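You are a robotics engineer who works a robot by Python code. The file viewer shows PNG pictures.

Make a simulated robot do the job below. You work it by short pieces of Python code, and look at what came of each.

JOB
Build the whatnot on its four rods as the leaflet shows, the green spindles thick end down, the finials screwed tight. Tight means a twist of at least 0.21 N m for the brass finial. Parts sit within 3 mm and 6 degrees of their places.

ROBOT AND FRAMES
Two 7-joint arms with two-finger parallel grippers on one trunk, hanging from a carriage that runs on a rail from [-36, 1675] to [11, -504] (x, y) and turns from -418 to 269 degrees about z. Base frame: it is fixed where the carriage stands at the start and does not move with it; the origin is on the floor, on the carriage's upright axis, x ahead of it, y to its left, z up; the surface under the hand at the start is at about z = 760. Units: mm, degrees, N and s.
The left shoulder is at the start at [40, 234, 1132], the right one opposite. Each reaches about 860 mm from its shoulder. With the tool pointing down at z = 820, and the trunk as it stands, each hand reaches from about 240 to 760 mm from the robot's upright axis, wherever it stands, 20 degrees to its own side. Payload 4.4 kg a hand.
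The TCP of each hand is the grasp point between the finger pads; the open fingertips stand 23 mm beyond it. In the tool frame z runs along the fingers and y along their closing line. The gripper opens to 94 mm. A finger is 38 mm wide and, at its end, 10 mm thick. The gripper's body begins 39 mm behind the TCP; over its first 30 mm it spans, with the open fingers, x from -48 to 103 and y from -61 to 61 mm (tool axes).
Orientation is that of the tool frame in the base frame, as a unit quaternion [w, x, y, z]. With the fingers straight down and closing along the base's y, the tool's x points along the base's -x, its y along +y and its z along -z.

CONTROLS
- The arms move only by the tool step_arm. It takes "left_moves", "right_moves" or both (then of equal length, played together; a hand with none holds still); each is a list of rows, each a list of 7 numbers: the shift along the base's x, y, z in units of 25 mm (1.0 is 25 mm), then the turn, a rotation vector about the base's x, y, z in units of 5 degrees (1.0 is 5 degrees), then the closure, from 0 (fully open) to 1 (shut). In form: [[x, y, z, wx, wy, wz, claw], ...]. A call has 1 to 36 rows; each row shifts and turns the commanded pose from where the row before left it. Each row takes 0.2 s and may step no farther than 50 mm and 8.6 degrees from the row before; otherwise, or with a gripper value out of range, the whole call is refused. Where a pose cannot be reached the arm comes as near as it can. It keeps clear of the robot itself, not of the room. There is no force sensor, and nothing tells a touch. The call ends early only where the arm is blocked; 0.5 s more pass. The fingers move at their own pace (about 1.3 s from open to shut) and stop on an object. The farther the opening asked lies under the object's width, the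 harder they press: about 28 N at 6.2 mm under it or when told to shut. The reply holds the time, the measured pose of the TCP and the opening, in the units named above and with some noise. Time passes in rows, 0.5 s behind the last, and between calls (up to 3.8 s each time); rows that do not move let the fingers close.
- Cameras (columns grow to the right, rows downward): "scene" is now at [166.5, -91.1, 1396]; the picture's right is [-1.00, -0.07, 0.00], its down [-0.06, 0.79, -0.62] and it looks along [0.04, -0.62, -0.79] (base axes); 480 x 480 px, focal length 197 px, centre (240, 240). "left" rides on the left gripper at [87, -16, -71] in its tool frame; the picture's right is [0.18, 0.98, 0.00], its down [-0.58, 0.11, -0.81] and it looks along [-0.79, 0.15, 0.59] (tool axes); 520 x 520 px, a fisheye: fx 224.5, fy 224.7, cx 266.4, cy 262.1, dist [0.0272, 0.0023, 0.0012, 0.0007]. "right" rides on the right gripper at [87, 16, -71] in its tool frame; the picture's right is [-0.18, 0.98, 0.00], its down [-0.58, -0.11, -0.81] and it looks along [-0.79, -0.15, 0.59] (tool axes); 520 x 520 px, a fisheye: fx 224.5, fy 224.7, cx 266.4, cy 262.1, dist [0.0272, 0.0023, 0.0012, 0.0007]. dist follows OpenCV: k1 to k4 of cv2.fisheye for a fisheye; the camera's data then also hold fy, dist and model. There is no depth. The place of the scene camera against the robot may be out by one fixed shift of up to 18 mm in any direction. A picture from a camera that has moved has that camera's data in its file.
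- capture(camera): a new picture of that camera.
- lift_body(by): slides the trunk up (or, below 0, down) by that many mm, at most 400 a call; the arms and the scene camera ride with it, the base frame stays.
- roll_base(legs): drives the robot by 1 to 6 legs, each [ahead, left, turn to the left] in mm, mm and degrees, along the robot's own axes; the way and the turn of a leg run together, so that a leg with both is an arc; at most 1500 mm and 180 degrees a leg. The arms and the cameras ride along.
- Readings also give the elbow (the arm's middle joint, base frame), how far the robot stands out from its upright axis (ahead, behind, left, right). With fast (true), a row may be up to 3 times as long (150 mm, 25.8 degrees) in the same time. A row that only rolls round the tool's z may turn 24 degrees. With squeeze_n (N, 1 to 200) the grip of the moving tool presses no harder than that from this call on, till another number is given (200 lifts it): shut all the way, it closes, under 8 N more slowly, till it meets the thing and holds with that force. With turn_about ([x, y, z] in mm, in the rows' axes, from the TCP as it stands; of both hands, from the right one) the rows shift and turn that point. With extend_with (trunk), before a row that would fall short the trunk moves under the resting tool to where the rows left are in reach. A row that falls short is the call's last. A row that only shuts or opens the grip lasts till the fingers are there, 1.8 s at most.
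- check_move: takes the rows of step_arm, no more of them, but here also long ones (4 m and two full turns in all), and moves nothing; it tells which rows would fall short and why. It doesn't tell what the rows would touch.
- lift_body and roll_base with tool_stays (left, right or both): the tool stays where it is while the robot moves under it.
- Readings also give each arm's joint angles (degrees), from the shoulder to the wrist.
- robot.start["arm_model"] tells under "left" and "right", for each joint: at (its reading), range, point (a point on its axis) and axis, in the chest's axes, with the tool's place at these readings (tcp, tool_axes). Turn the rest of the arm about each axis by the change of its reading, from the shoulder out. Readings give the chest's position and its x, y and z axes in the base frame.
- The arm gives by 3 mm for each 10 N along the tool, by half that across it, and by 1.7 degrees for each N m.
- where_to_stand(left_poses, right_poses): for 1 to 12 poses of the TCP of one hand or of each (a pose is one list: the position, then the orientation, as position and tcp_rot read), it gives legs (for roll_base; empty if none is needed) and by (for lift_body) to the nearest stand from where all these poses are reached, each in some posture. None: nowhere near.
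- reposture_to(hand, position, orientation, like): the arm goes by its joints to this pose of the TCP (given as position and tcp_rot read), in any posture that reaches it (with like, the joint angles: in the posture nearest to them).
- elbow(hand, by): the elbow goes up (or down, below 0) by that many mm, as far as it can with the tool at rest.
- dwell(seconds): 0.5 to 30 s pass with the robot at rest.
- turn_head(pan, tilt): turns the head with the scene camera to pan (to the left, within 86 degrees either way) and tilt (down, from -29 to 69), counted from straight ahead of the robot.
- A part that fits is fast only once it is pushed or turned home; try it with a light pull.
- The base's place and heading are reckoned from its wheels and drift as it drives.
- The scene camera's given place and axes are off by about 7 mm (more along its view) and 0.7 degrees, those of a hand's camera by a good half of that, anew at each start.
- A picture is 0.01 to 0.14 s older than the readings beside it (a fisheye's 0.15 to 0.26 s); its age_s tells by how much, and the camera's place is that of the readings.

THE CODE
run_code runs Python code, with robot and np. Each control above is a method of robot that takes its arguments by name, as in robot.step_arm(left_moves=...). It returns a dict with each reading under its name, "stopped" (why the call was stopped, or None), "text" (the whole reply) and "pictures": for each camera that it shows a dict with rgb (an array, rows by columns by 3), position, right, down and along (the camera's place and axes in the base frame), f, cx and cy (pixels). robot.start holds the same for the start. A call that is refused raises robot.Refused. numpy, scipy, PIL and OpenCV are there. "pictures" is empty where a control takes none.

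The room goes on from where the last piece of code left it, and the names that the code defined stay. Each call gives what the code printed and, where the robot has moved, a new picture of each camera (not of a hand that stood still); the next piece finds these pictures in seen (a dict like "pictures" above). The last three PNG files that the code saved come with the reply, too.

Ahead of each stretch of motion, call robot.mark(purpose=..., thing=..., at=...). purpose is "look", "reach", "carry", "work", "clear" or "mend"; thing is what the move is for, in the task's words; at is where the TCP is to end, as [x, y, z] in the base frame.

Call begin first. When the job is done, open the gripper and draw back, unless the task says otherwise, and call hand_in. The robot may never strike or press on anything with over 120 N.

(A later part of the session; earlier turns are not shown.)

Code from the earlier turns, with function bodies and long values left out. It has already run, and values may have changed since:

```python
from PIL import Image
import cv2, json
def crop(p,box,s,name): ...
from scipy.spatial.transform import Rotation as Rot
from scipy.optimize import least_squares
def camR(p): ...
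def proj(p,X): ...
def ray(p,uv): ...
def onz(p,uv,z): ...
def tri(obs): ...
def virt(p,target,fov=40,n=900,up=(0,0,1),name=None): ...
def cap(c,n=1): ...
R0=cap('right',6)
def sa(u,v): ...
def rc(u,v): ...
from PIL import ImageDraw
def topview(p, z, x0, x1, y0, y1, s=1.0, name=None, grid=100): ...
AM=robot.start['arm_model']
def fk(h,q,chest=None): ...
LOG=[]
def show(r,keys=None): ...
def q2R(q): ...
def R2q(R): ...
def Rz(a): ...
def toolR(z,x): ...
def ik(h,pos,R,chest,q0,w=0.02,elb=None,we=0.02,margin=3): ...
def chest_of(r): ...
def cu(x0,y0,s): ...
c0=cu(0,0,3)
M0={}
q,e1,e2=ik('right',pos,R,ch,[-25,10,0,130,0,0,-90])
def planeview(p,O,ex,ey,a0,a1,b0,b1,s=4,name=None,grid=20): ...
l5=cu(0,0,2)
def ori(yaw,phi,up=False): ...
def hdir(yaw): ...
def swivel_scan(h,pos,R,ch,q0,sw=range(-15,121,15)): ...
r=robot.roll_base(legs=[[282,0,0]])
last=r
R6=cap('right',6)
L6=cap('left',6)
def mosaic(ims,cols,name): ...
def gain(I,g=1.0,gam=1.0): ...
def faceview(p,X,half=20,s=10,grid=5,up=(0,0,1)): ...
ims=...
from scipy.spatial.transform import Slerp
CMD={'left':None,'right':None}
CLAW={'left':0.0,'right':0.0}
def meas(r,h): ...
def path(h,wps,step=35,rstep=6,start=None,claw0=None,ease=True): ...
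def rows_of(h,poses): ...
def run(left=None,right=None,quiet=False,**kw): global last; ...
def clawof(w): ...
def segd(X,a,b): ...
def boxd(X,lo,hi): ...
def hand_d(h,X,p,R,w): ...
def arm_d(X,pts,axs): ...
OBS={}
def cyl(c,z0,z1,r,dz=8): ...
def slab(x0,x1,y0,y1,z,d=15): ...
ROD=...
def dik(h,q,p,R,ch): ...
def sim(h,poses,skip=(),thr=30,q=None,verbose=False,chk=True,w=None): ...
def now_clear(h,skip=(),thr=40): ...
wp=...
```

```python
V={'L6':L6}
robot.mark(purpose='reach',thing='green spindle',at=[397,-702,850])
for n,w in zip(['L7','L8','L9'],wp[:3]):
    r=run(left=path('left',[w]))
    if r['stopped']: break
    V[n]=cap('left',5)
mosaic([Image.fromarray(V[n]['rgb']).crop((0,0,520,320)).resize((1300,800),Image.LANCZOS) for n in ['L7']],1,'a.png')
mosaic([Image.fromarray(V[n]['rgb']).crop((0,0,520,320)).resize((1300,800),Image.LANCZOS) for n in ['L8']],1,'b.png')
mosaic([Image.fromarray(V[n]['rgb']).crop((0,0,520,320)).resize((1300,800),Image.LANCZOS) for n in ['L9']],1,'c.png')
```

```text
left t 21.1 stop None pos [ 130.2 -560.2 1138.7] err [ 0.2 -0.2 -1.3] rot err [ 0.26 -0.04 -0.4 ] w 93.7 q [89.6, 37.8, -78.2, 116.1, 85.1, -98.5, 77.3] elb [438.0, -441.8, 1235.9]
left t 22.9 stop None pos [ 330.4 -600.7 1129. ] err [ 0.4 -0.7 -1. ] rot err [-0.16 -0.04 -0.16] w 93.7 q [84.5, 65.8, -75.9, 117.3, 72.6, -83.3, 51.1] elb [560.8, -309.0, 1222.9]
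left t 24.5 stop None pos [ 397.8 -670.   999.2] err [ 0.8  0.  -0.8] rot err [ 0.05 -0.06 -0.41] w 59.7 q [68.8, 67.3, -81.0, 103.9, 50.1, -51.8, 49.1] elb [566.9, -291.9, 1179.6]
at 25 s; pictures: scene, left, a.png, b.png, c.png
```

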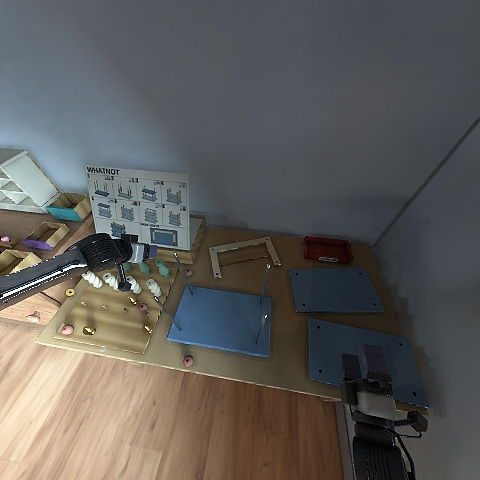

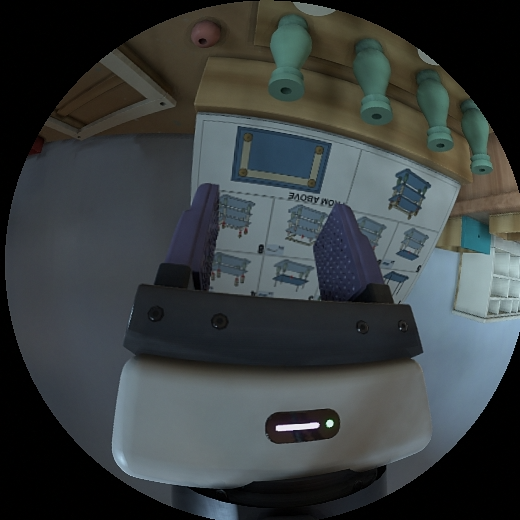

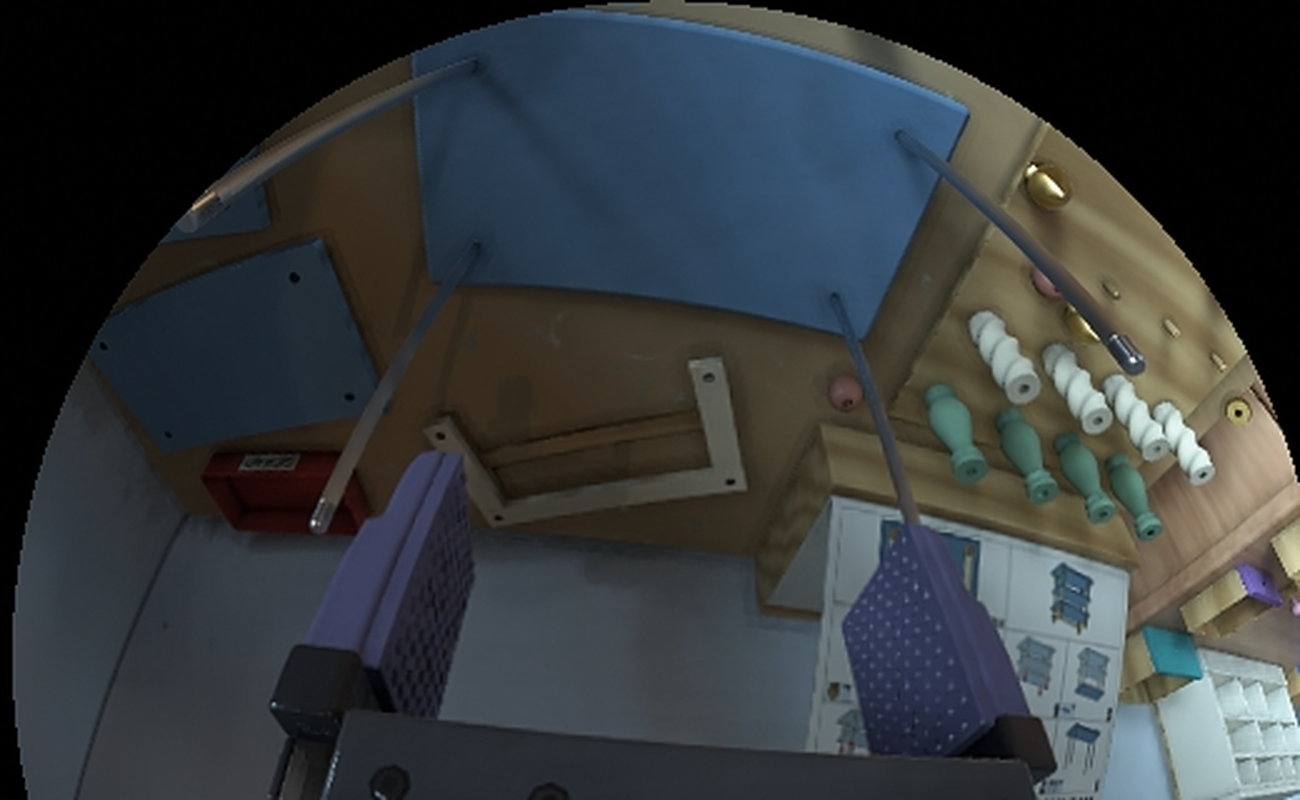

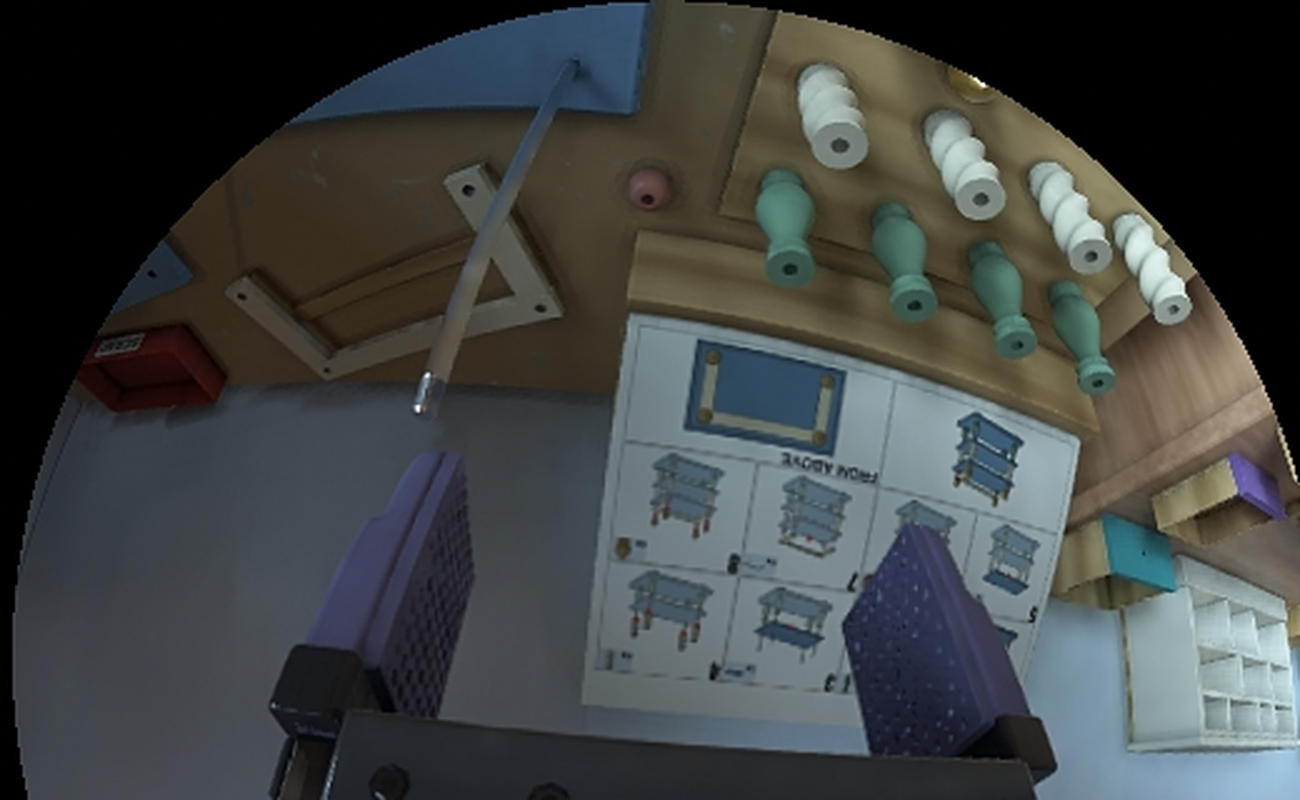

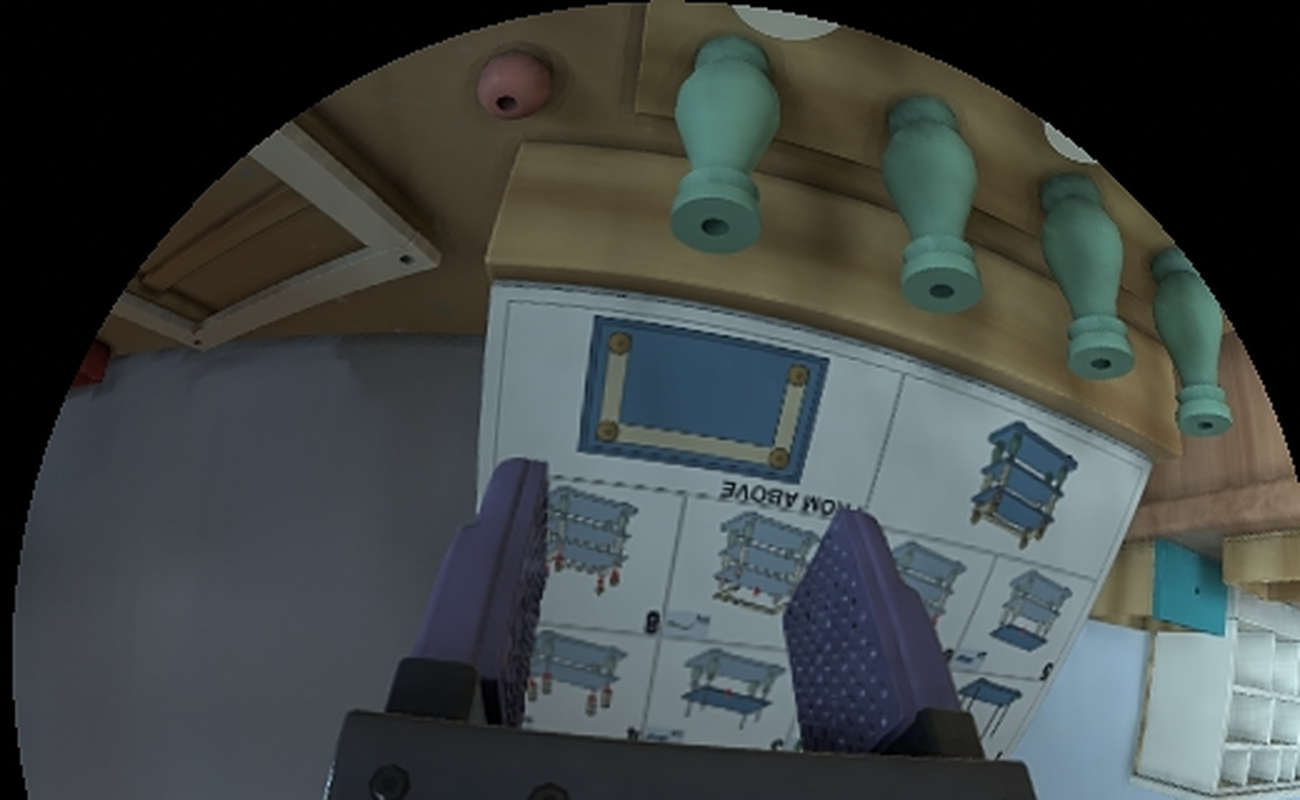

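```python
ey=np.array([0,-149,262.]); ey/=np.linalg.norm(ey)
gain(planeview(V['L9'],[303,-790,845],[-1,0,0],ey,-440,10,-10,320,3,grid=0),1.5,.9).save('a.png')
gain(planeview(V['L8'],[303,-790,845],[-1,0,0],ey,-440,10,-10,320,3,grid=0),1.5,.9).save('b.png')
```

```text
at 25 s; pictures: a.png, b.png
```

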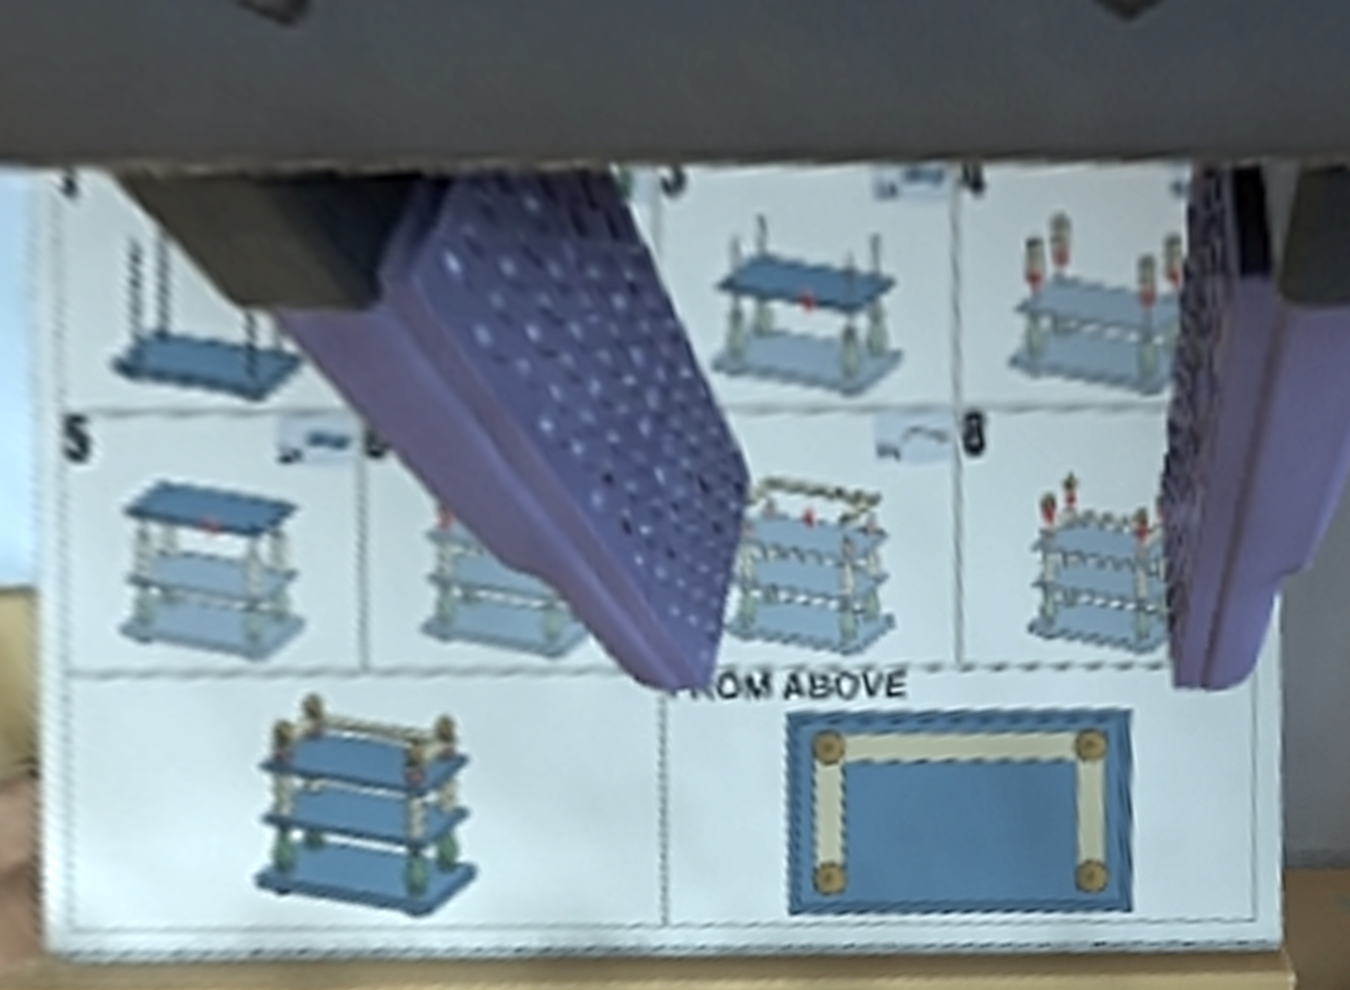

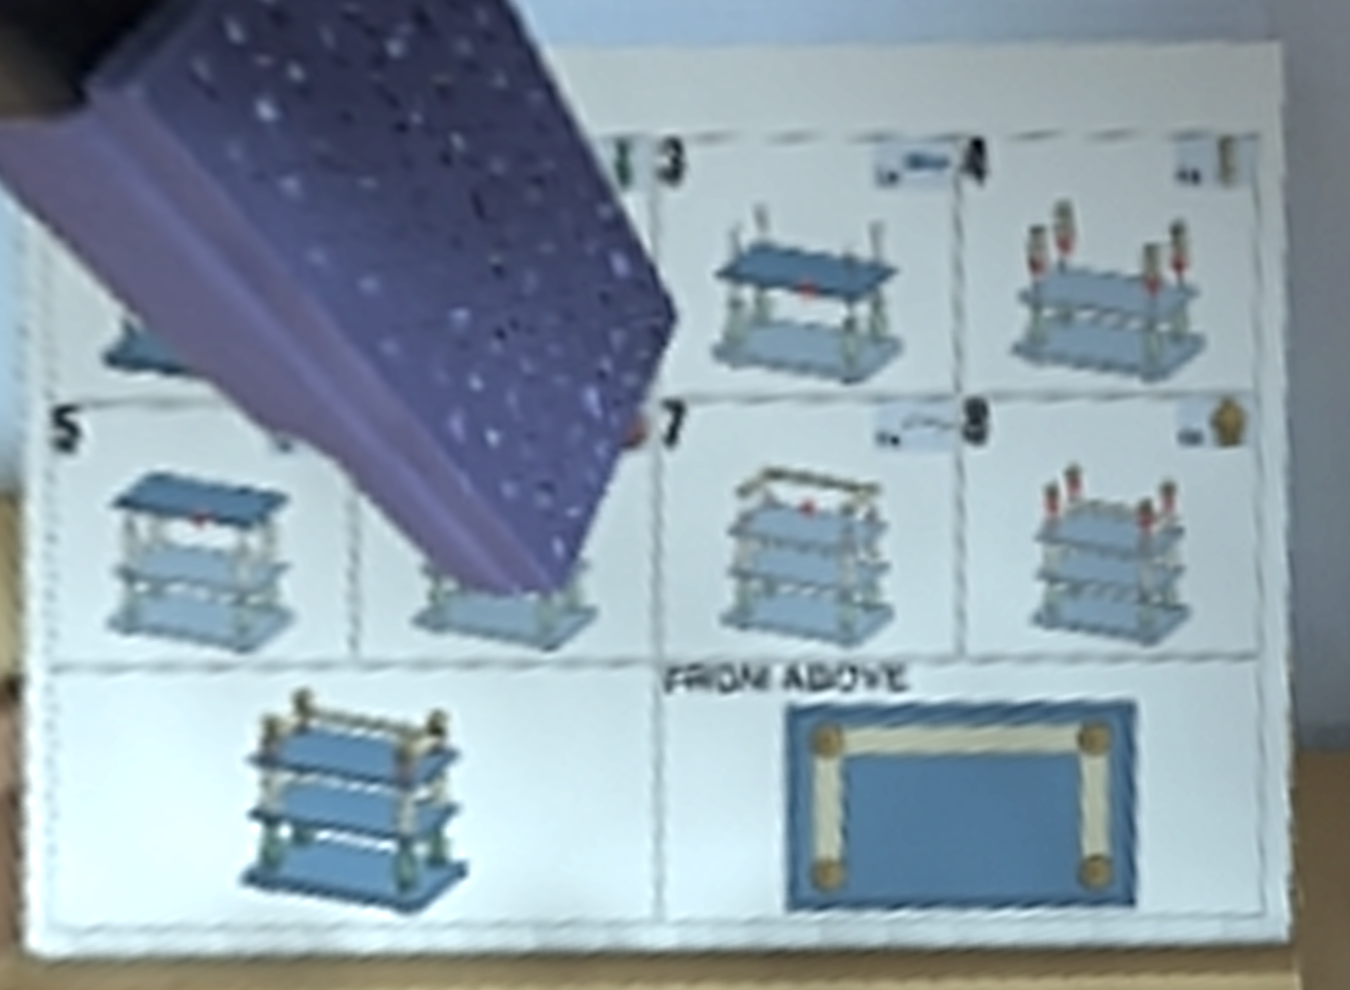

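```python
from scipy.ndimage import map_coordinates, gaussian_filter1d
def samp(p,X):
    uv=proj(p,X); im=np.asarray(p['rgb']).astype(float)
    return np.stack([map_coordinates(im[...,k],[uv[...,1],uv[...,0]],order=3,mode='nearest') for k in range(3)],-1) if False else cv2.remap(im.astype('f4'),uv[...,0].astype('f4'),uv[...,1].astype('f4'),cv2.INTER_CUBIC)
def circfit(p,X0,r,band=2.5,ang=(0,360),ex=(1,0,0),ey=(0,1,0),free_r=True,it=3,dark=False):
    X=np.array(X0,float); ex=np.array(ex,float); ey=np.array(ey,float)
    a=np.radians(np.linspace(ang[0],ang[1],48,endpoint=False)); U=np.cos(a)[:,None]*ex+np.sin(a)[:,None]*ey
    for k in range(it):
        rs=np.arange(max(r-band,0.3),r+band,0.1)
        I=samp(p,X+U[:,None,:]*rs[None,:,None]); G=gaussian_filter1d(I,3,axis=1,order=1,mode='nearest')
        g=G.sum(-1) if dark else np.linalg.norm(G,axis=-1)
        j=g.argmax(1); w=np.maximum(g.max(1),1e-6); w=np.minimum(w/np.median(w),1.0)*((j>0)&(j<len(rs)-1))
        P=np.stack([np.cos(a),np.sin(a)],1)*rs[j][:,None]
        s=least_squares(lambda v:w*(np.linalg.norm(P-v[:2],axis=1)-(v[2] if free_r else r)),[0,0,r],loss='soft_l1',f_scale=0.2)
        X=X+s.x[0]*ex+s.x[1]*ey
        if free_r: r=s.x[2]
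        band=max(band*0.75,1.5)
    return X,r,float(np.sqrt(np.mean(s.fun**2)))
c25=cu(0,0,2.5)
init={'L6':(l5,{'g1':(858,467),'g2':(893,481),'g3':(925,489),'g4':(953,494),'w1':(893,421),'w2':(929,436),'w3':(960,447),'w4':(985,454),'rh1':(694,412),'rh3':(488,447),'rh4':(515,509),'s2FL':(401,315),'s2BL':(421,413),'s2FR':(197,347),'s2BR':(240,427),'s1FL':(358,107),'s1BL':(353,247),'s1BR':(134,252),'bB':(775,427),'bA':(831,173)}),
'L7':(c25,{'g1':(968,465),'g2':(1041,489),'g3':(1101,510),'g4':(1148,528),'w1':(1022,386),'w2':(1097,419),'w3':(1155,448),'w4':(1202,473),'rh1':(709,377),'rh2':(730,482),'rh3':(441,436),'rh4':(499,518),'s2FL':(294,278),'s2BL':(349,397),'s2FR':(104,346),'s2BR':(168,435),'bB':(849,401)}),
'L8':(c25,{'g1':(790,269),'g2':(914,304),'g3':(1016,344),'g4':(1097,382),'w1':(840,145),'w2':(981,199),'w3':(1090,256),'w4':(1172,309),'rh1':(469,190),'rh2':(541,308),'rh3':(243,296),'rh4':(327,371),'s2BL':(152,273),'bB':(647,199)}),
'L9':(c25,{'g1':(715,226),'g2':(941,291),'g3':(1101,363),'g4':(1205,425),'rh2':(406,259),'rh4':(197,343),'bB':(506,102)})}
Z={'g':866,'w':857,'r':786,'s':795,'b':785}
OB={}; ims=[]
for vn,(cv_,d) in init.items():
    for fn,uv in d.items():
        X0=onz(V[vn],cv_(*uv),Z[fn[0]]); X,rr,e=circfit(V[vn],X0,5,band=3,dark=True)
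        if fn[0] in 'gw':
            X2,r2,e2=circfit(V[vn],X,14.5,band=2.5)
        OB[(vn,fn)]=proj(V[vn],X)
        if fn in('g1','w1','g2'): print(vn,fn,X,round(rr,2),round(e,2),X2-X,round(r2,2),round(e2,2))
for fn in sorted({f for _,f in OB}):
    o=[(V[v],OB[(v,f)]) for v,f in OB if f==fn]
    if len(o)>1: X,e=tri(o); print(fn,X,e)
```

```text
L6 g1 [ 397.4 -705.8  866. ] 5.12 0.4 [-2.06 -1.65  0.  ] 13.22 0.54
L6 g2 [ 478.45 -708.39  866.  ] 6.35 0.39 [-0.02  0.75  0.  ] 16.06 0.54
L6 w1 [ 398.34 -628.03  857.  ] 4.71 0.47 [0.36 0.5  0.  ] 14.53 0.46
L7 g1 [ 399.75 -707.28  866.  ] 5.73 0.5 [ 1.02 -0.32  0.  ] 14.17 0.68
L7 g2 [ 487.49 -705.    866.  ] 7.57 0.46 [-0.21  1.21  0.  ] 13.48 0.54
L7 w1 [ 405.88 -625.95  857.  ] 4.38 0.25 [-0.17  0.17  0.  ] 14.51 0.34
L8 g1 [ 404.29 -712.98  866.  ] 4.46 0.2 [ 0.11 -0.01  0.  ] 15.16 0.4
L8 g2 [ 489.87 -711.06  866.  ] 4.47 0.33 [ 0.46 -0.22  0.  ] 15.2 0.38
L8 w1 [ 402.57 -626.33  857.  ] 4.55 0.15 [ 0.03 -0.04  0.  ] 14.57 0.24
L9 g1 [ 404.33 -712.89  866.  ] 4.53 0.1 [-0.01 -0.01  0.  ] 14.93 0.23
L9 g2 [ 488.13 -710.91  866.  ] 4.53 0.12 [0.05 0.08 0.  ] 14.85 0.32
bB [ 313.51 -738.49  783.01] [array([0.8, 0.1]), array([-1.6,  0.3]), array([0.8, 0.3]), array([-0.1, -1.2])]
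g1 [ 404.06 -711.78  863.39] [array([-0.2,  1.2]), array([0.1, 1.1]), array([ 0. , -1.6]), array([ 0.2, -3.1])]
g2 [ 491.77 -713.05  860.93] [array([0.9, 0.4]), array([-1.6,  1. ]), array([-0.1, -0.9]), array([ 1.8, -2. ])]
g3 [ 580.7  -713.45  859.25] [array([ 0.9, -0.3]), array([-1.6,  1.2]), array([-0.3, -0.4]), array([ 1.9, -1. ])]
g4 [ 666.17 -709.67  859.78] [array([0.4, 0.5]), array([-1.1,  0.9]), array([-0.1, -1. ]), array([ 2.1, -0.9])]
rh1 [ 185.77 -741.28  787.41] [array([ 0.9, -0.3]), array([-1.7,  0.3]), array([0.9, 0. ])]
rh2 [ 238.44 -857.08  792.22] [array([-0.2,  0.5]), array([ 0.6, -0.2]), array([-0.6, -0.5])]
rh3 [ -55.17 -843.3   790.15] [array([ 0.7, -0.5]), array([-1.3,  0.5]), array([ 0.7, -0.1])]
rh4 [  -4.14 -963.62  790.6 ] [array([ 0.7, -0.3]), array([-1.2,  0.7]), array([0.8, 0.2]), array([-0.4, -0.7])]
s2BL [-140.59 -795.85  792.96] [array([ 0.7, -0.8]), array([-1.2,  0.7]), array([ 0.6, -0. ])]
s2BR [-409.17 -853.31  782.85] [array([ 0.2, -0.8]), array([-0.1,  0.8])]
s2FL [-168.09 -673.26  781.56] [array([ 0.2, -0.9]), array([-0.1,  0.9])]
s2FR [-433.03 -721.09  782.81] [array([ 0.2, -1.1]), array([-0.1,  1. ])]
w1 [ 404.56 -628.11  854.29] [array([ 0.9, -0.2]), array([-1.6, -0.3]), array([0.7, 0.6])]
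w2 [ 491.34 -626.34  853.35] [array([ 0.7, -0. ]), array([-1.4, -0.3]), array([0.6, 0.4])]
w3 [ 579.52 -624.7   851.5 ] [array([ 0.6, -0. ]), array([-1.2, -0.2]), array([0.6, 0.3])]
w4 [ 677.35 -627.08  842.47] [array([0.8, 0.2]), array([-1.4, -0.7]), array([0.5, 0.6])]
at 25 s; pictures: none, as the robot has not moved
```

```python
MT={'left':np.array([87,-16,-71.]),'right':np.array([87,16,-71.])}
def nomC(h):
    p=robot.start['pictures'][h]; return None
# nominal camera axes in the tool frame: average from pictures and readings
acc=[];accp=[]
for r_ in LOG:
    p=r_['pictures'].get('left')
    if p is None: continue
    P,R=meas(r_,'left'); acc.append(R.T@camR(p).T); accp.append(R.T@(p['position']-P))
    print(accp[-1],acc[-1].T.ravel().round(4)*100)
for n,w,r_ in zip(['L7','L8','L9'],wp,LOG):
    p=V[n]; R=w[1]; print(n,'vs cmd',R.T@(p['position']-np.array(w[0])),(R.T@camR(p).T).T.ravel()*100, 'cap vs reply',p['position']-r_['pictures']['left']['position'])
    pp,RR,_,_=fk('left',r_['left_joint angles'],chest_of(r_)); print('   fk-cmd',pp-np.array(w[0]),np.degrees(Rot.from_matrix(RR@R.T).as_rotvec()),r_['chest position'],r_['chest axes'])
```

```text
Traceback (most recent call last):
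  File "code22", line 13, in <module>
    p=V[n]; R=w[1]; print(n,'vs cmd',R.T@(p['position']-np.array(w[0])),(R.T@camR(p).T).T.ravel()*100, 'cap vs reply',p['position']-r_['pictures']['left']['position'])
                                                                                                                                    ~~~~~~~~~~~~~~^^^^^^^^
KeyError: 'left'
at 25 s; pictures: none, as the robot has not moved
```

```python
for n,w,r_ in zip(['L7','L8','L9'],wp,LOG):
    p=V[n]; R=w[1]; print(n,'vs cmd',R.T@(p['position']-np.array(w[0])),(R.T@camR(p).T).T.ravel()*100)
    P,Rm=meas(r_,'left'); print(n,'vs meas',Rm.T@(p['position']-P),(Rm.T@camR(p).T).T.ravel()*100)
    pp,RR,_,_=fk('left',r_['left_joint angles'],chest_of(r_)); print('   fk-cmd',pp-np.array(w[0]),np.degrees(Rot.from_matrix(RR@R.T).as_rotvec()),r_['chest position'],r_['chest axes'],list(r_['pictures']))
for i in range(3):
    p=robot.capture(camera='left')['pictures']['left']; print(p['position'],np.array(p['along'])*100)
print(seen['left']['position'],seen['left']['along']*100)
for n in ['L0','L1','L2','L3']:
    p=globals()[n]; print((q2R([0,0,1,0]).T@camR(p).T).T.ravel()*100)
```

```text
L7 vs cmd [ 85.33 -14.5  -70.08] [ 17.93  98.38  -0.23 -58.62  10.5  -80.33 -79.01  14.54  59.55]
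L7 vs meas [ 85.52 -15.35 -70.99] [ 18.63  98.25  -0.2  -58.17  10.86 -80.61 -79.18  15.13  59.18]
   fk-cmd [-0.34 -0.18  0.33] [ 0.17 -0.02 -0.25] [0.8, -83.7, 1233.8] [[-0.0079, -1.0, 0.0], [1.0, -0.0079, 0.0], [0.0, 0.0, 1.0]] []
L8 vs cmd [ 85.18 -15.6  -70.28] [ 18.12  98.34   0.01 -58.15  10.73 -80.65 -79.31  14.61  59.13]
L8 vs meas [ 85.14 -16.28 -71.72] [ 18.39  98.29  -0.1  -58.35  10.84 -80.49 -79.1   14.87  59.35]
   fk-cmd [-1.06 -0.92  0.22] [-0.11 -0.05 -0.32] [0.7, -83.7, 1234.0] [[-0.0079, -1.0, 0.0001], [1.0, -0.0079, -0.0001], [0.0001, 0.0, 1.0]] []
L9 vs cmd [ 86.97 -14.8  -70.75] [ 18.09  98.35   0.   -58.34  10.74 -80.51 -79.19  14.56  59.32]
L9 vs meas [ 86.42 -16.4  -71.22] [ 18.7   98.24  -0.35 -58.19  10.8  -80.6  -79.15  15.27  59.19]
   fk-cmd [ 1.54 -0.74  0.29] [ 0.05 -0.1  -0.29] [2.1, -84.7, 1235.2] [[-0.0078, -1.0, 0.0], [1.0, -0.0078, -0.0001], [0.0001, 0.0, 1.0]] []
[ 382.2 -557.9  998.3] [ 14.56 -98.79   5.46]
[ 382.2 -557.9  998.3] [ 14.56 -98.79   5.46]
[ 382.2 -557.9  998.3] [ 14.56 -98.79   5.46]
[ 382.2 -557.9  998.3] [ 14.56 -98.79   5.46]
[ 18.54  98.27  -0.1  -58.01  10.86 -80.73 -79.32  15.01  59.02]
[ 18.18  98.34  -0.1  -58.31  10.7  -80.53 -79.17  14.7   59.29]
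[ 18.2   98.33   0.09 -58.23  10.85 -80.57 -79.23  14.61  59.24]
[ 18.2   98.33   0.17 -58.23  10.91 -80.56 -79.23  14.56  59.25]
at 25 s; pictures: none, as the robot has not moved
```

```python
Cn=np.array([[0.182,0.9833,0.0],[-0.5825,0.1078,-0.8056],[-0.7922,0.1466,0.5924]]); u_,_,vt_=np.linalg.svd(Cn); Cn=u_@vt_
CN={'left':Cn,'right':Cn*np.array([[-1,1,-1],[1,-1,1],[1,-1,1]])}
MNT={'left':np.zeros(6),'right':np.zeros(6)}   # tool-frame shift (mm), tool-frame rotvec (deg)
def toolpose(p,h='left'):
    C=camR(p); u_,_,vt_=np.linalg.svd(C); C=u_@vt_
    R=C.T@CN[h]; return np.asarray(p['position'])-R@MT[h],R
def corr(p,h='left',m=None,d=None):
    m=MNT[h] if m is None else m
    P,R=toolpose(p,h)
    if d is not None: P=P+d[:3]; R=Rot.from_rotvec(np.radians(d[3:])).as_matrix()@R
    C=(R@Rot.from_rotvec(np.radians(m[3:])).as_matrix()@CN[h].T).T
    q=dict(p); q.update(position=P+R@(MT[h]+m[:3]),right=C[0],down=C[1],along=C[2],P=P,R=R); return q
def robotmask(w):
    m=np.zeros((520,520),'u1'); cv2.circle(m,(266,262),250,1,-1)
    cv2.fillPoly(m,[np.array([[100,262],[155,176],[225,176],[225,282],[305,290],[305,240],[335,196],[378,200],[430,290],[450,520],[100,520]])],0); return m
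RM=robotmask(94)
def patch(p,X,ex,ey,half,n=21):
    t=np.linspace(-half,half,n); Xs=X+t[None,:,None]*ex+t[:,None,None]*ey
    uv=proj(p,Xs); iu=np.clip(uv.round().astype(int),0,519)
    if not RM[iu[...,1],iu[...,0]].all(): return None
    return samp(p,Xs).mean(-1).astype('f4')
def match(pa,Xa,pb,Xb,ex,ey,half=12,srch=8,res=0.5):
    A=patch(pa,Xa,ex,ey,half,int(2*half/res)+1); B=patch(pb,Xb,ex,ey,half+srch,int(2*(half+srch)/res)+1)
    if A is None or B is None: return None
    A=cv2.GaussianBlur(A,(0,0),1.5); B=cv2.GaussianBlur(B,(0,0),1.5)
    c=cv2.matchTemplate(B,A,cv2.TM_CCOEFF_NORMED); j,i=np.unravel_index(c.argmax(),c.shape)
    if min(i,j)<1 or i>c.shape[1]-2 or j>c.shape[0]-2: return None
    di=(c[j,i-1]-c[j,i+1])/(2*(c[j,i-1]-2*c[j,i]+c[j,i+1])); dj=(c[j-1,i]-c[j+1,i])/(2*(c[j-1,i]-2*c[j,i]+c[j+1,i]))
    return Xb+((i+di)*res-srch)*ex+((j+dj)*res-srch)*ey,float(c[j,i])
LO=np.array([308,-790,845.]); lex=np.array([-1,0,0.]); ley=ey.copy()
LP=[(-167,20),(-167,64),(-80,20),(-80,64),(-60,12),(-60,72),(-180,12),(-180,72),(-200,85),(-160,85),(-300,25),(-350,25),(-345,70),(-295,65),(-50,140),(-90,140),(-50,110),(-145,110),(-185,140),(-120,175),(-225,175),(-225,92),(-120,92),(-50,230),(-90,225),(-145,225),(-190,225),(-120,260),(-370,135),(-385,110),(-30,170)]
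for k,(a,b) in enumerate(LP):
    X=LO+a*lex+b*ley; got={}
    for vn in ['L6','L7','L9']:
        m=match(V['L8'],X,V[vn],X,lex,ley,14,10)
        if m and m[1]>0.85: got[vn]=proj(V[vn],m[0])
    if got:
        OB[('L8','lf%d'%k)]=proj(V['L8'],X)
        for vn in got: OB[(vn,'lf%d'%k)]=got[vn]
for k in [('L6','g1'),('L6','g2'),('L6','g3'),('L6','g4'),('L7','g1'),('L7','g2'),('L7','g3'),('L7','g4')]: OB.pop(k,None)
DV={}; PT={}
def BA(h='left',views=None,st=0.4,sr=0.15,sp=0.25,extra=None,pr=True):
    ob={k:v for k,v in OB.items() if k[0] in V and (views is None or k[0] in views) and k[0][0]==h[0].upper()}
    fs=sorted({f for _,f in ob}); fs=[f for f in fs if sum(1 for v,g in ob if g==f)>1]
    vs=sorted({v for v,f in ob if f in fs})
    X0=[PT[f] if f in PT else tri([(corr(V[v],h),ob[(v,g)]) for v,g in ob if g==f])[0] for f in fs]
    by={v:([fs.index(f) for (u,f) in ob if u==v and f in fs],np.array([ob[(u,f)] for (u,f) in ob if u==v and f in fs])) for v in vs}
    nv=len(vs)
    def f(x):
        m=x[:6]; D=x[6:6+6*nv].reshape(-1,6); X=x[6+6*nv:].reshape(-1,3); e=[]
        for i,v in enumerate(vs): e.append(((proj(corr(V[v],h,m,D[i]),X[by[v][0]])-by[v][1])/sp).ravel())
        e+=[m[:3]/3,m[3:]/0.4,(D[:,:3]/st).ravel(),(D[:,3:]/sr).ravel()]
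        if extra: e.append(extra(m,dict(zip(fs,X))))
        return np.concatenate(e)
    x0=np.concatenate([MNT[h]]+[DV.get(v,np.zeros(6)) for v in vs]+X0)
    s=least_squares(f,x0,loss='soft_l1',f_scale=2,max_nfev=40); x=s.x
    cov=np.linalg.inv(s.jac.T@s.jac)
    MNT[h]=x[:6]
    for i,v in enumerate(vs): DV[v]=x[6+6*i:12+6*i]
    for f_,X in zip(fs,x[6+6*nv:].reshape(-1,3)): PT[f_]=X
    if pr:
        print('mount',x[:6],'+-',np.sqrt(np.diag(cov))[:6])
        for v in vs:
            e=proj(corr(V[v],h,None,DV[v]),np.array([PT[fs[i]] for i in by[v][0]]))-by[v][1]
            print(v,len(e),DV[v],'rms',np.sqrt((e**2).mean()).round(2),[(fs[i],q) for i,q in zip(by[v][0],e) if np.abs(q).max()>0.8])
BA()
for f in PT:
    if not f.startswith('lf'): print(f,PT[f])
```

```text
mount [-3.14 -0.04  1.87 -0.05 -0.72 -0.08] +- [2.36 3.   2.74 0.19 0.37 0.2 ]
L6 19 [ 0.23  0.14  0.07  0.06 -0.14  0.03] rms 0.1 []
L7 19 [-1.27  0.05  0.12 -0.29  0.27 -0.09] rms 0.13 []
L8 31 [ 0.27 -0.72 -0.76 -0.    0.02  0.06] rms 0.1 []
L9 22 [ 0.2   0.39  0.4   0.08 -0.09  0.04] rms 0.05 []
bB [ 313.74 -747.    785.07]
g1 [ 405.82 -723.28  864.15]
g2 [ 492.96 -721.53  863.76]
g3 [ 580.36 -719.88  863.22]
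g4 [ 667.05 -717.34  863.31]
rh1 [ 185.71 -749.43  791.12]
rh2 [ 237.44 -870.01  792.62]
rh3 [ -54.66 -851.98  794.84]
rh4 [  -3.65 -972.12  796.28]
s2BL [-140.06 -804.75  796.96]
s2BR [-396.8  -850.7   799.64]
s2FL [-164.22 -677.33  792.95]
s2FR [-420.09 -722.45  797.78]
w1 [ 403.31 -634.84  856.84]
w2 [ 489.33 -632.95  856.12]
w3 [ 576.37 -631.06  854.68]
w4 [ 670.46 -632.29  847.67]
at 25 s; pictures: none, as the robot has not moved
```

```python
for n,w in zip(['L7','L8','L9'],wp):
    a=corr(V[n]); b=corr(V[n],d=DV[n])
    print(n,'given-cmd',a['P']-w[0],np.degrees(Rot.from_matrix(a['R']@w[1].T).as_rotvec()),'fit-cmd',b['P']-w[0],np.degrees(Rot.from_matrix(b['R']@w[1].T).as_rotvec()))
def overlay(p,box,s,lines=(),pts=(),g=1.4,gam=0.8,rot=False):
    x0,y0,x1,y1=[int(v) for v in box]
    I=gain(Image.fromarray(p['rgb']).crop((x0,y0,x1,y1)).resize((int((x1-x0)*s),int((y1-y0)*s)),Image.BICUBIC),g,gam); D=ImageDraw.Draw(I)
    T=lambda X:(proj(p,X)-[x0,y0]+0.5)*s
    for ln in lines:
        col=(255,0,0)
        if isinstance(ln,tuple): ln,col=ln
        D.line([tuple(v) for v in T(np.array(ln,float))],fill=col,width=1)
    for X in pts:
        a,b=T(np.array(X,float)); D.line([a-4,b,a+4,b],fill=(255,255,0)); D.line([a,b-4,a,b+4],fill=(255,255,0))
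    return I.rotate(180) if rot else I
def seg(a,b,n=12): return np.linspace(np.array(a,float),np.array(b,float),n)
def fingerlines(p,w):
    L=[]
    for s in(-1,1):
        c=[[19,s*w/2,-25],[19,s*w/2,23],[-19,s*w/2,23],[-19,s*w/2,-25]]
        for i in range(3): L.append(seg(c[i],c[i+1])@p['R'].T+p['P'])
        L.append(seg([19,s*w/2,23],[19,s*(w/2+10),23])@p['R'].T+p['P'])
    return L
for n,w,f in(('L8',93.7,'a.png'),('L9',59.7,'b.png')):
    p=corr(V[n]); overlay(p,(110,165,420,310),5,fingerlines(p,w),g=2).save(f)
```

```text
L7 given-cmd [ 1.38 -1.61 -1.  ] [ 0.24 -0.11 -0.14] fit-cmd [ 0.1  -1.57 -0.87] [-0.05  0.15 -0.23]
L8 given-cmd [ 0.34 -2.    0.28] [-0.08 -0.02 -0.04] fit-cmd [ 0.62 -2.72 -0.48] [-0.08 -0.01  0.02]
L9 given-cmd [ 1.09 -0.2  -0.26] [ 0.05 -0.03 -0.06] fit-cmd [1.29 0.19 0.14] [ 0.13 -0.12 -0.02]
at 25 s; pictures: a.png, b.png
```

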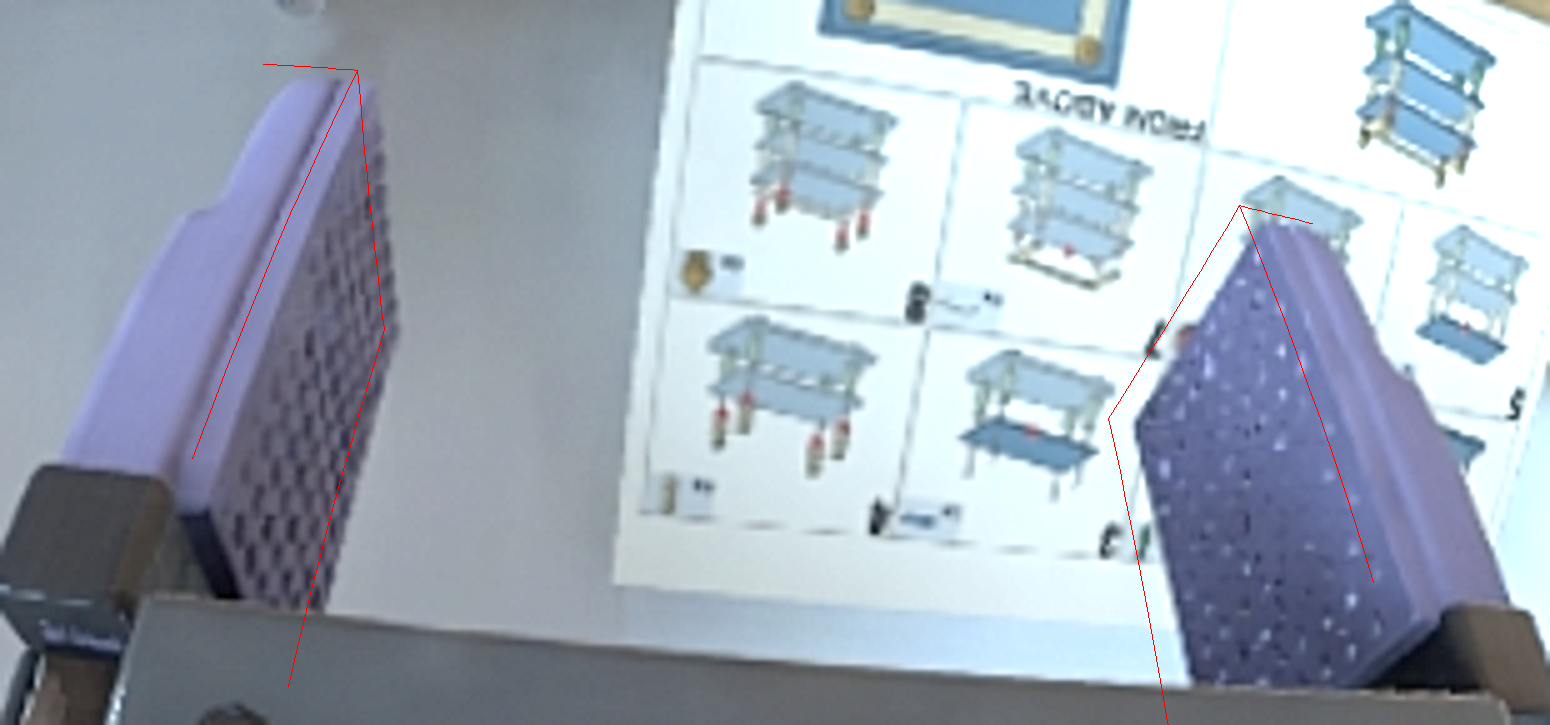

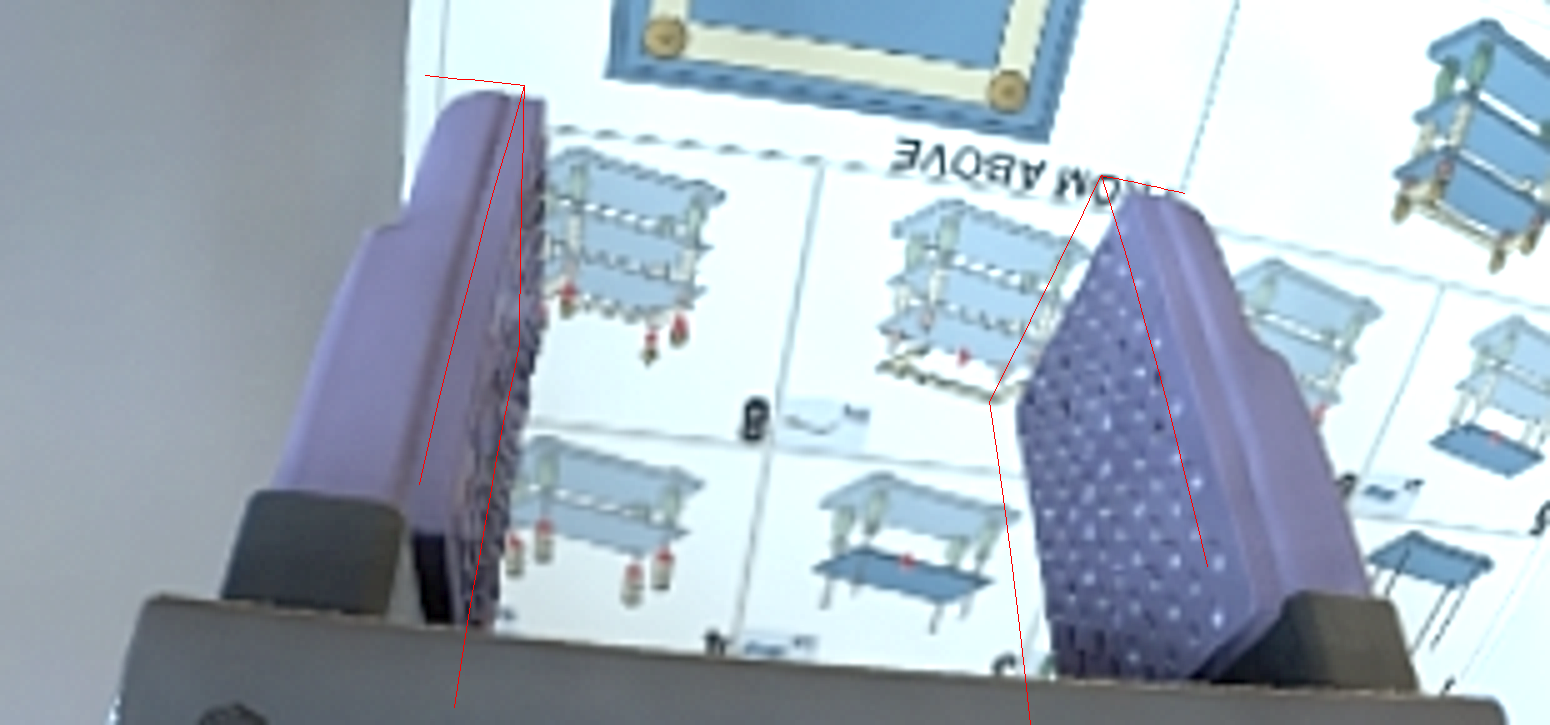

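```python
Lx=cap('left',5)
a=Lx['rgb'].mean(-1).astype('f4')[20:170,150:480]; b=V['L9']['rgb'].mean(-1).astype('f4')[20:170,150:480]
print('shift',cv2.phaseCorrelate(a,b))
cf=cu(110,165,5)
FO=[(93.7,-1,1,'tip',cf(372,82)),(93.7,-1,-1,'tip',cf(400,325)),(93.7,1,1,'tip',cf(1260,224)),(93.7,1,-1,'tip',cf(1135,424)),(93.7,-1,1,'root',cf(210,513)),(93.7,1,1,'root',cf(1428,617)),
(59.7,-1,1,'tip',cf(543,99)),(59.7,1,1,'tip',cf(1127,193)),(59.7,1,-1,'tip',cf(1017,405)),(59.7,-1,1,'root',cf(443,535)),(59.7,1,1,'root',cf(1252,617))]
def toolcam(h,m=None):
    m=MNT[h] if m is None else m
    C=(Rot.from_rotvec(np.radians(m[3:])).as_matrix()@CN[h].T).T
    return dict(position=MT[h]+m[:3],right=C[0],down=C[1],along=C[2],f=224.5,fy=224.7,cx=266.4,cy=262.1,dist=L6['dist'],model='fisheye',P=np.zeros(3),R=np.eye(3))
def fres(m,g,FO=FO,h='left'):
    tc=toolcam(h,m)
    return np.array([proj(tc,[sx*g[0],sy*(w/2+g[3]),g[1] if k=='tip' else g[2]])-np.array(uv) for w,sy,sx,k,uv in FO])
s=least_squares(lambda x:np.concatenate([fres(x[:6],x[6:]).ravel()/0.4,(x[3:6]-MNT['left'][3:])/0.3,[(x[6]-19)/0.5,(x[7]-23)/0.3,x[9]/0.4]]),np.r_[MNT['left'],19,23,-28,0])
print(s.x,np.sqrt(np.diag(np.linalg.inv(s.jac.T@s.jac)))); print(fres(s.x[:6],s.x[6:]))
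FG=s.x[6:]
exL=lambda m,P:fres(m,FG).ravel()/0.5
BA(extra=exL)
for f in PT:
    if not f.startswith('lf'): print(f,PT[f])
```

```text
shift ((0.004045384569394628, -0.0019957532770149555), 0.9985346288151211)
[ -5.31  -3.47   2.87  -0.42  -0.08  -0.26  17.78  23.   -27.64   0.33] [0.55 0.31 0.71 0.1  0.2  0.13 0.16 0.3  0.47 0.23]
[[ 0.61  0.12]
 [-0.8   1.3 ]
 [ 0.85 -0.65]
 [ 0.38 -0.61]
 [-0.72 -0.48]
 [-2.18  1.31]
 [ 0.48 -0.13]
 [ 0.42 -0.46]
 [ 0.19 -0.1 ]
 [ 0.33  0.54]
 [ 0.64 -1.  ]]
mount [-4.66 -2.91  2.88 -0.23 -0.31 -0.05] +- [0.3  0.24 0.27 0.11 0.19 0.12]
L6 19 [ 0.23  0.07  0.12 -0.02 -0.13  0.02] rms 0.1 []
L7 19 [-1.22 -0.02  0.12 -0.38  0.27 -0.13] rms 0.12 []
L8 31 [ 0.16 -0.84 -0.71 -0.06  0.   -0.  ] rms 0.1 []
L9 22 [ 0.3   0.7   0.32  0.19 -0.11  0.  ] rms 0.05 []
bB [ 311.95 -746.48  783.56]
g1 [ 403.56 -722.53  863.91]
g2 [ 490.41 -721.    863.56]
g3 [ 577.91 -719.63  862.99]
g4 [ 664.49 -717.07  863.36]
rh1 [ 184.03 -749.01  788.83]
rh2 [ 235.73 -869.73  789.71]
rh3 [ -56.6  -851.77  790.89]
rh4 [  -5.65 -972.44  791.52]
s2BL [-142.11 -804.51  792.94]
s2BR [-399.57 -850.58  794.31]
s2FL [-166.19 -676.81  789.57]
s2FR [-422.92 -722.09  792.99]
w1 [ 401.39 -634.81  856.08]
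w2 [ 487.39 -632.97  855.64]
w3 [ 574.48 -631.12  854.43]
w4 [ 668.7  -632.4   847.63]
at 25 s; pictures: none, as the robot has not moved
```

```python
for i in range(1,5):
    OBS['g%d'%i]=cyl(PT['g%d'%i],762,864,16); OBS['w%d'%i]=cyl(PT['w%d'%i],762,856,16)
E=12.
tgt=PT['g1']-E*hdir(0); tgt[2]=905
ps=path('left',[(tgt,ori(0,45))]); sim('left',ps,chk=False)
r=run(left=ps)
V['L10']=cap('left',5); p=corr(V['L10'])
X,rr,e=circfit(p,PT['g1'],15,band=2.5); print(X,rr,e, p['P'])
def circ(c,r,z=None,n=40):
    a=np.linspace(0,2*np.pi,n); return np.stack([c[0]+r*np.cos(a),c[1]+r*np.sin(a),np.full(n,c[2] if z is None else z)],1)
overlay(p,(100,0,480,300),3.5,[circ(PT['g1'],15),circ(PT['g1'],4.5),circ(PT['g2'],15),circ(PT['g3'],15)],g=1.5,rot=True).save('a.png')
```

```text
rows 4 ik err 0.0 q end [ 60.  59. -82.  89.  37. -38.  55.] elbow [ 540. -320. 1130.] close: [((19.2, 3), ('finger', 'g1'))]
left t 25.7 stop None pos [ 403.5 -710.4  904.1] err [-0.06  0.13 -0.9 ] rot err [ 0.28 -0.12 -0.3 ] w 59.7 q [60.6, 59.2, -83.1, 89.0, 37.5, -37.3, 54.8] elb [538.8, -319.0, 1130.9]
[ 403.99 -724.87  863.91] 15.632141244651159 0.5160778360798379 [ 404.61 -710.42  904.08]
at 26 s; pictures: scene, left, a.png
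```

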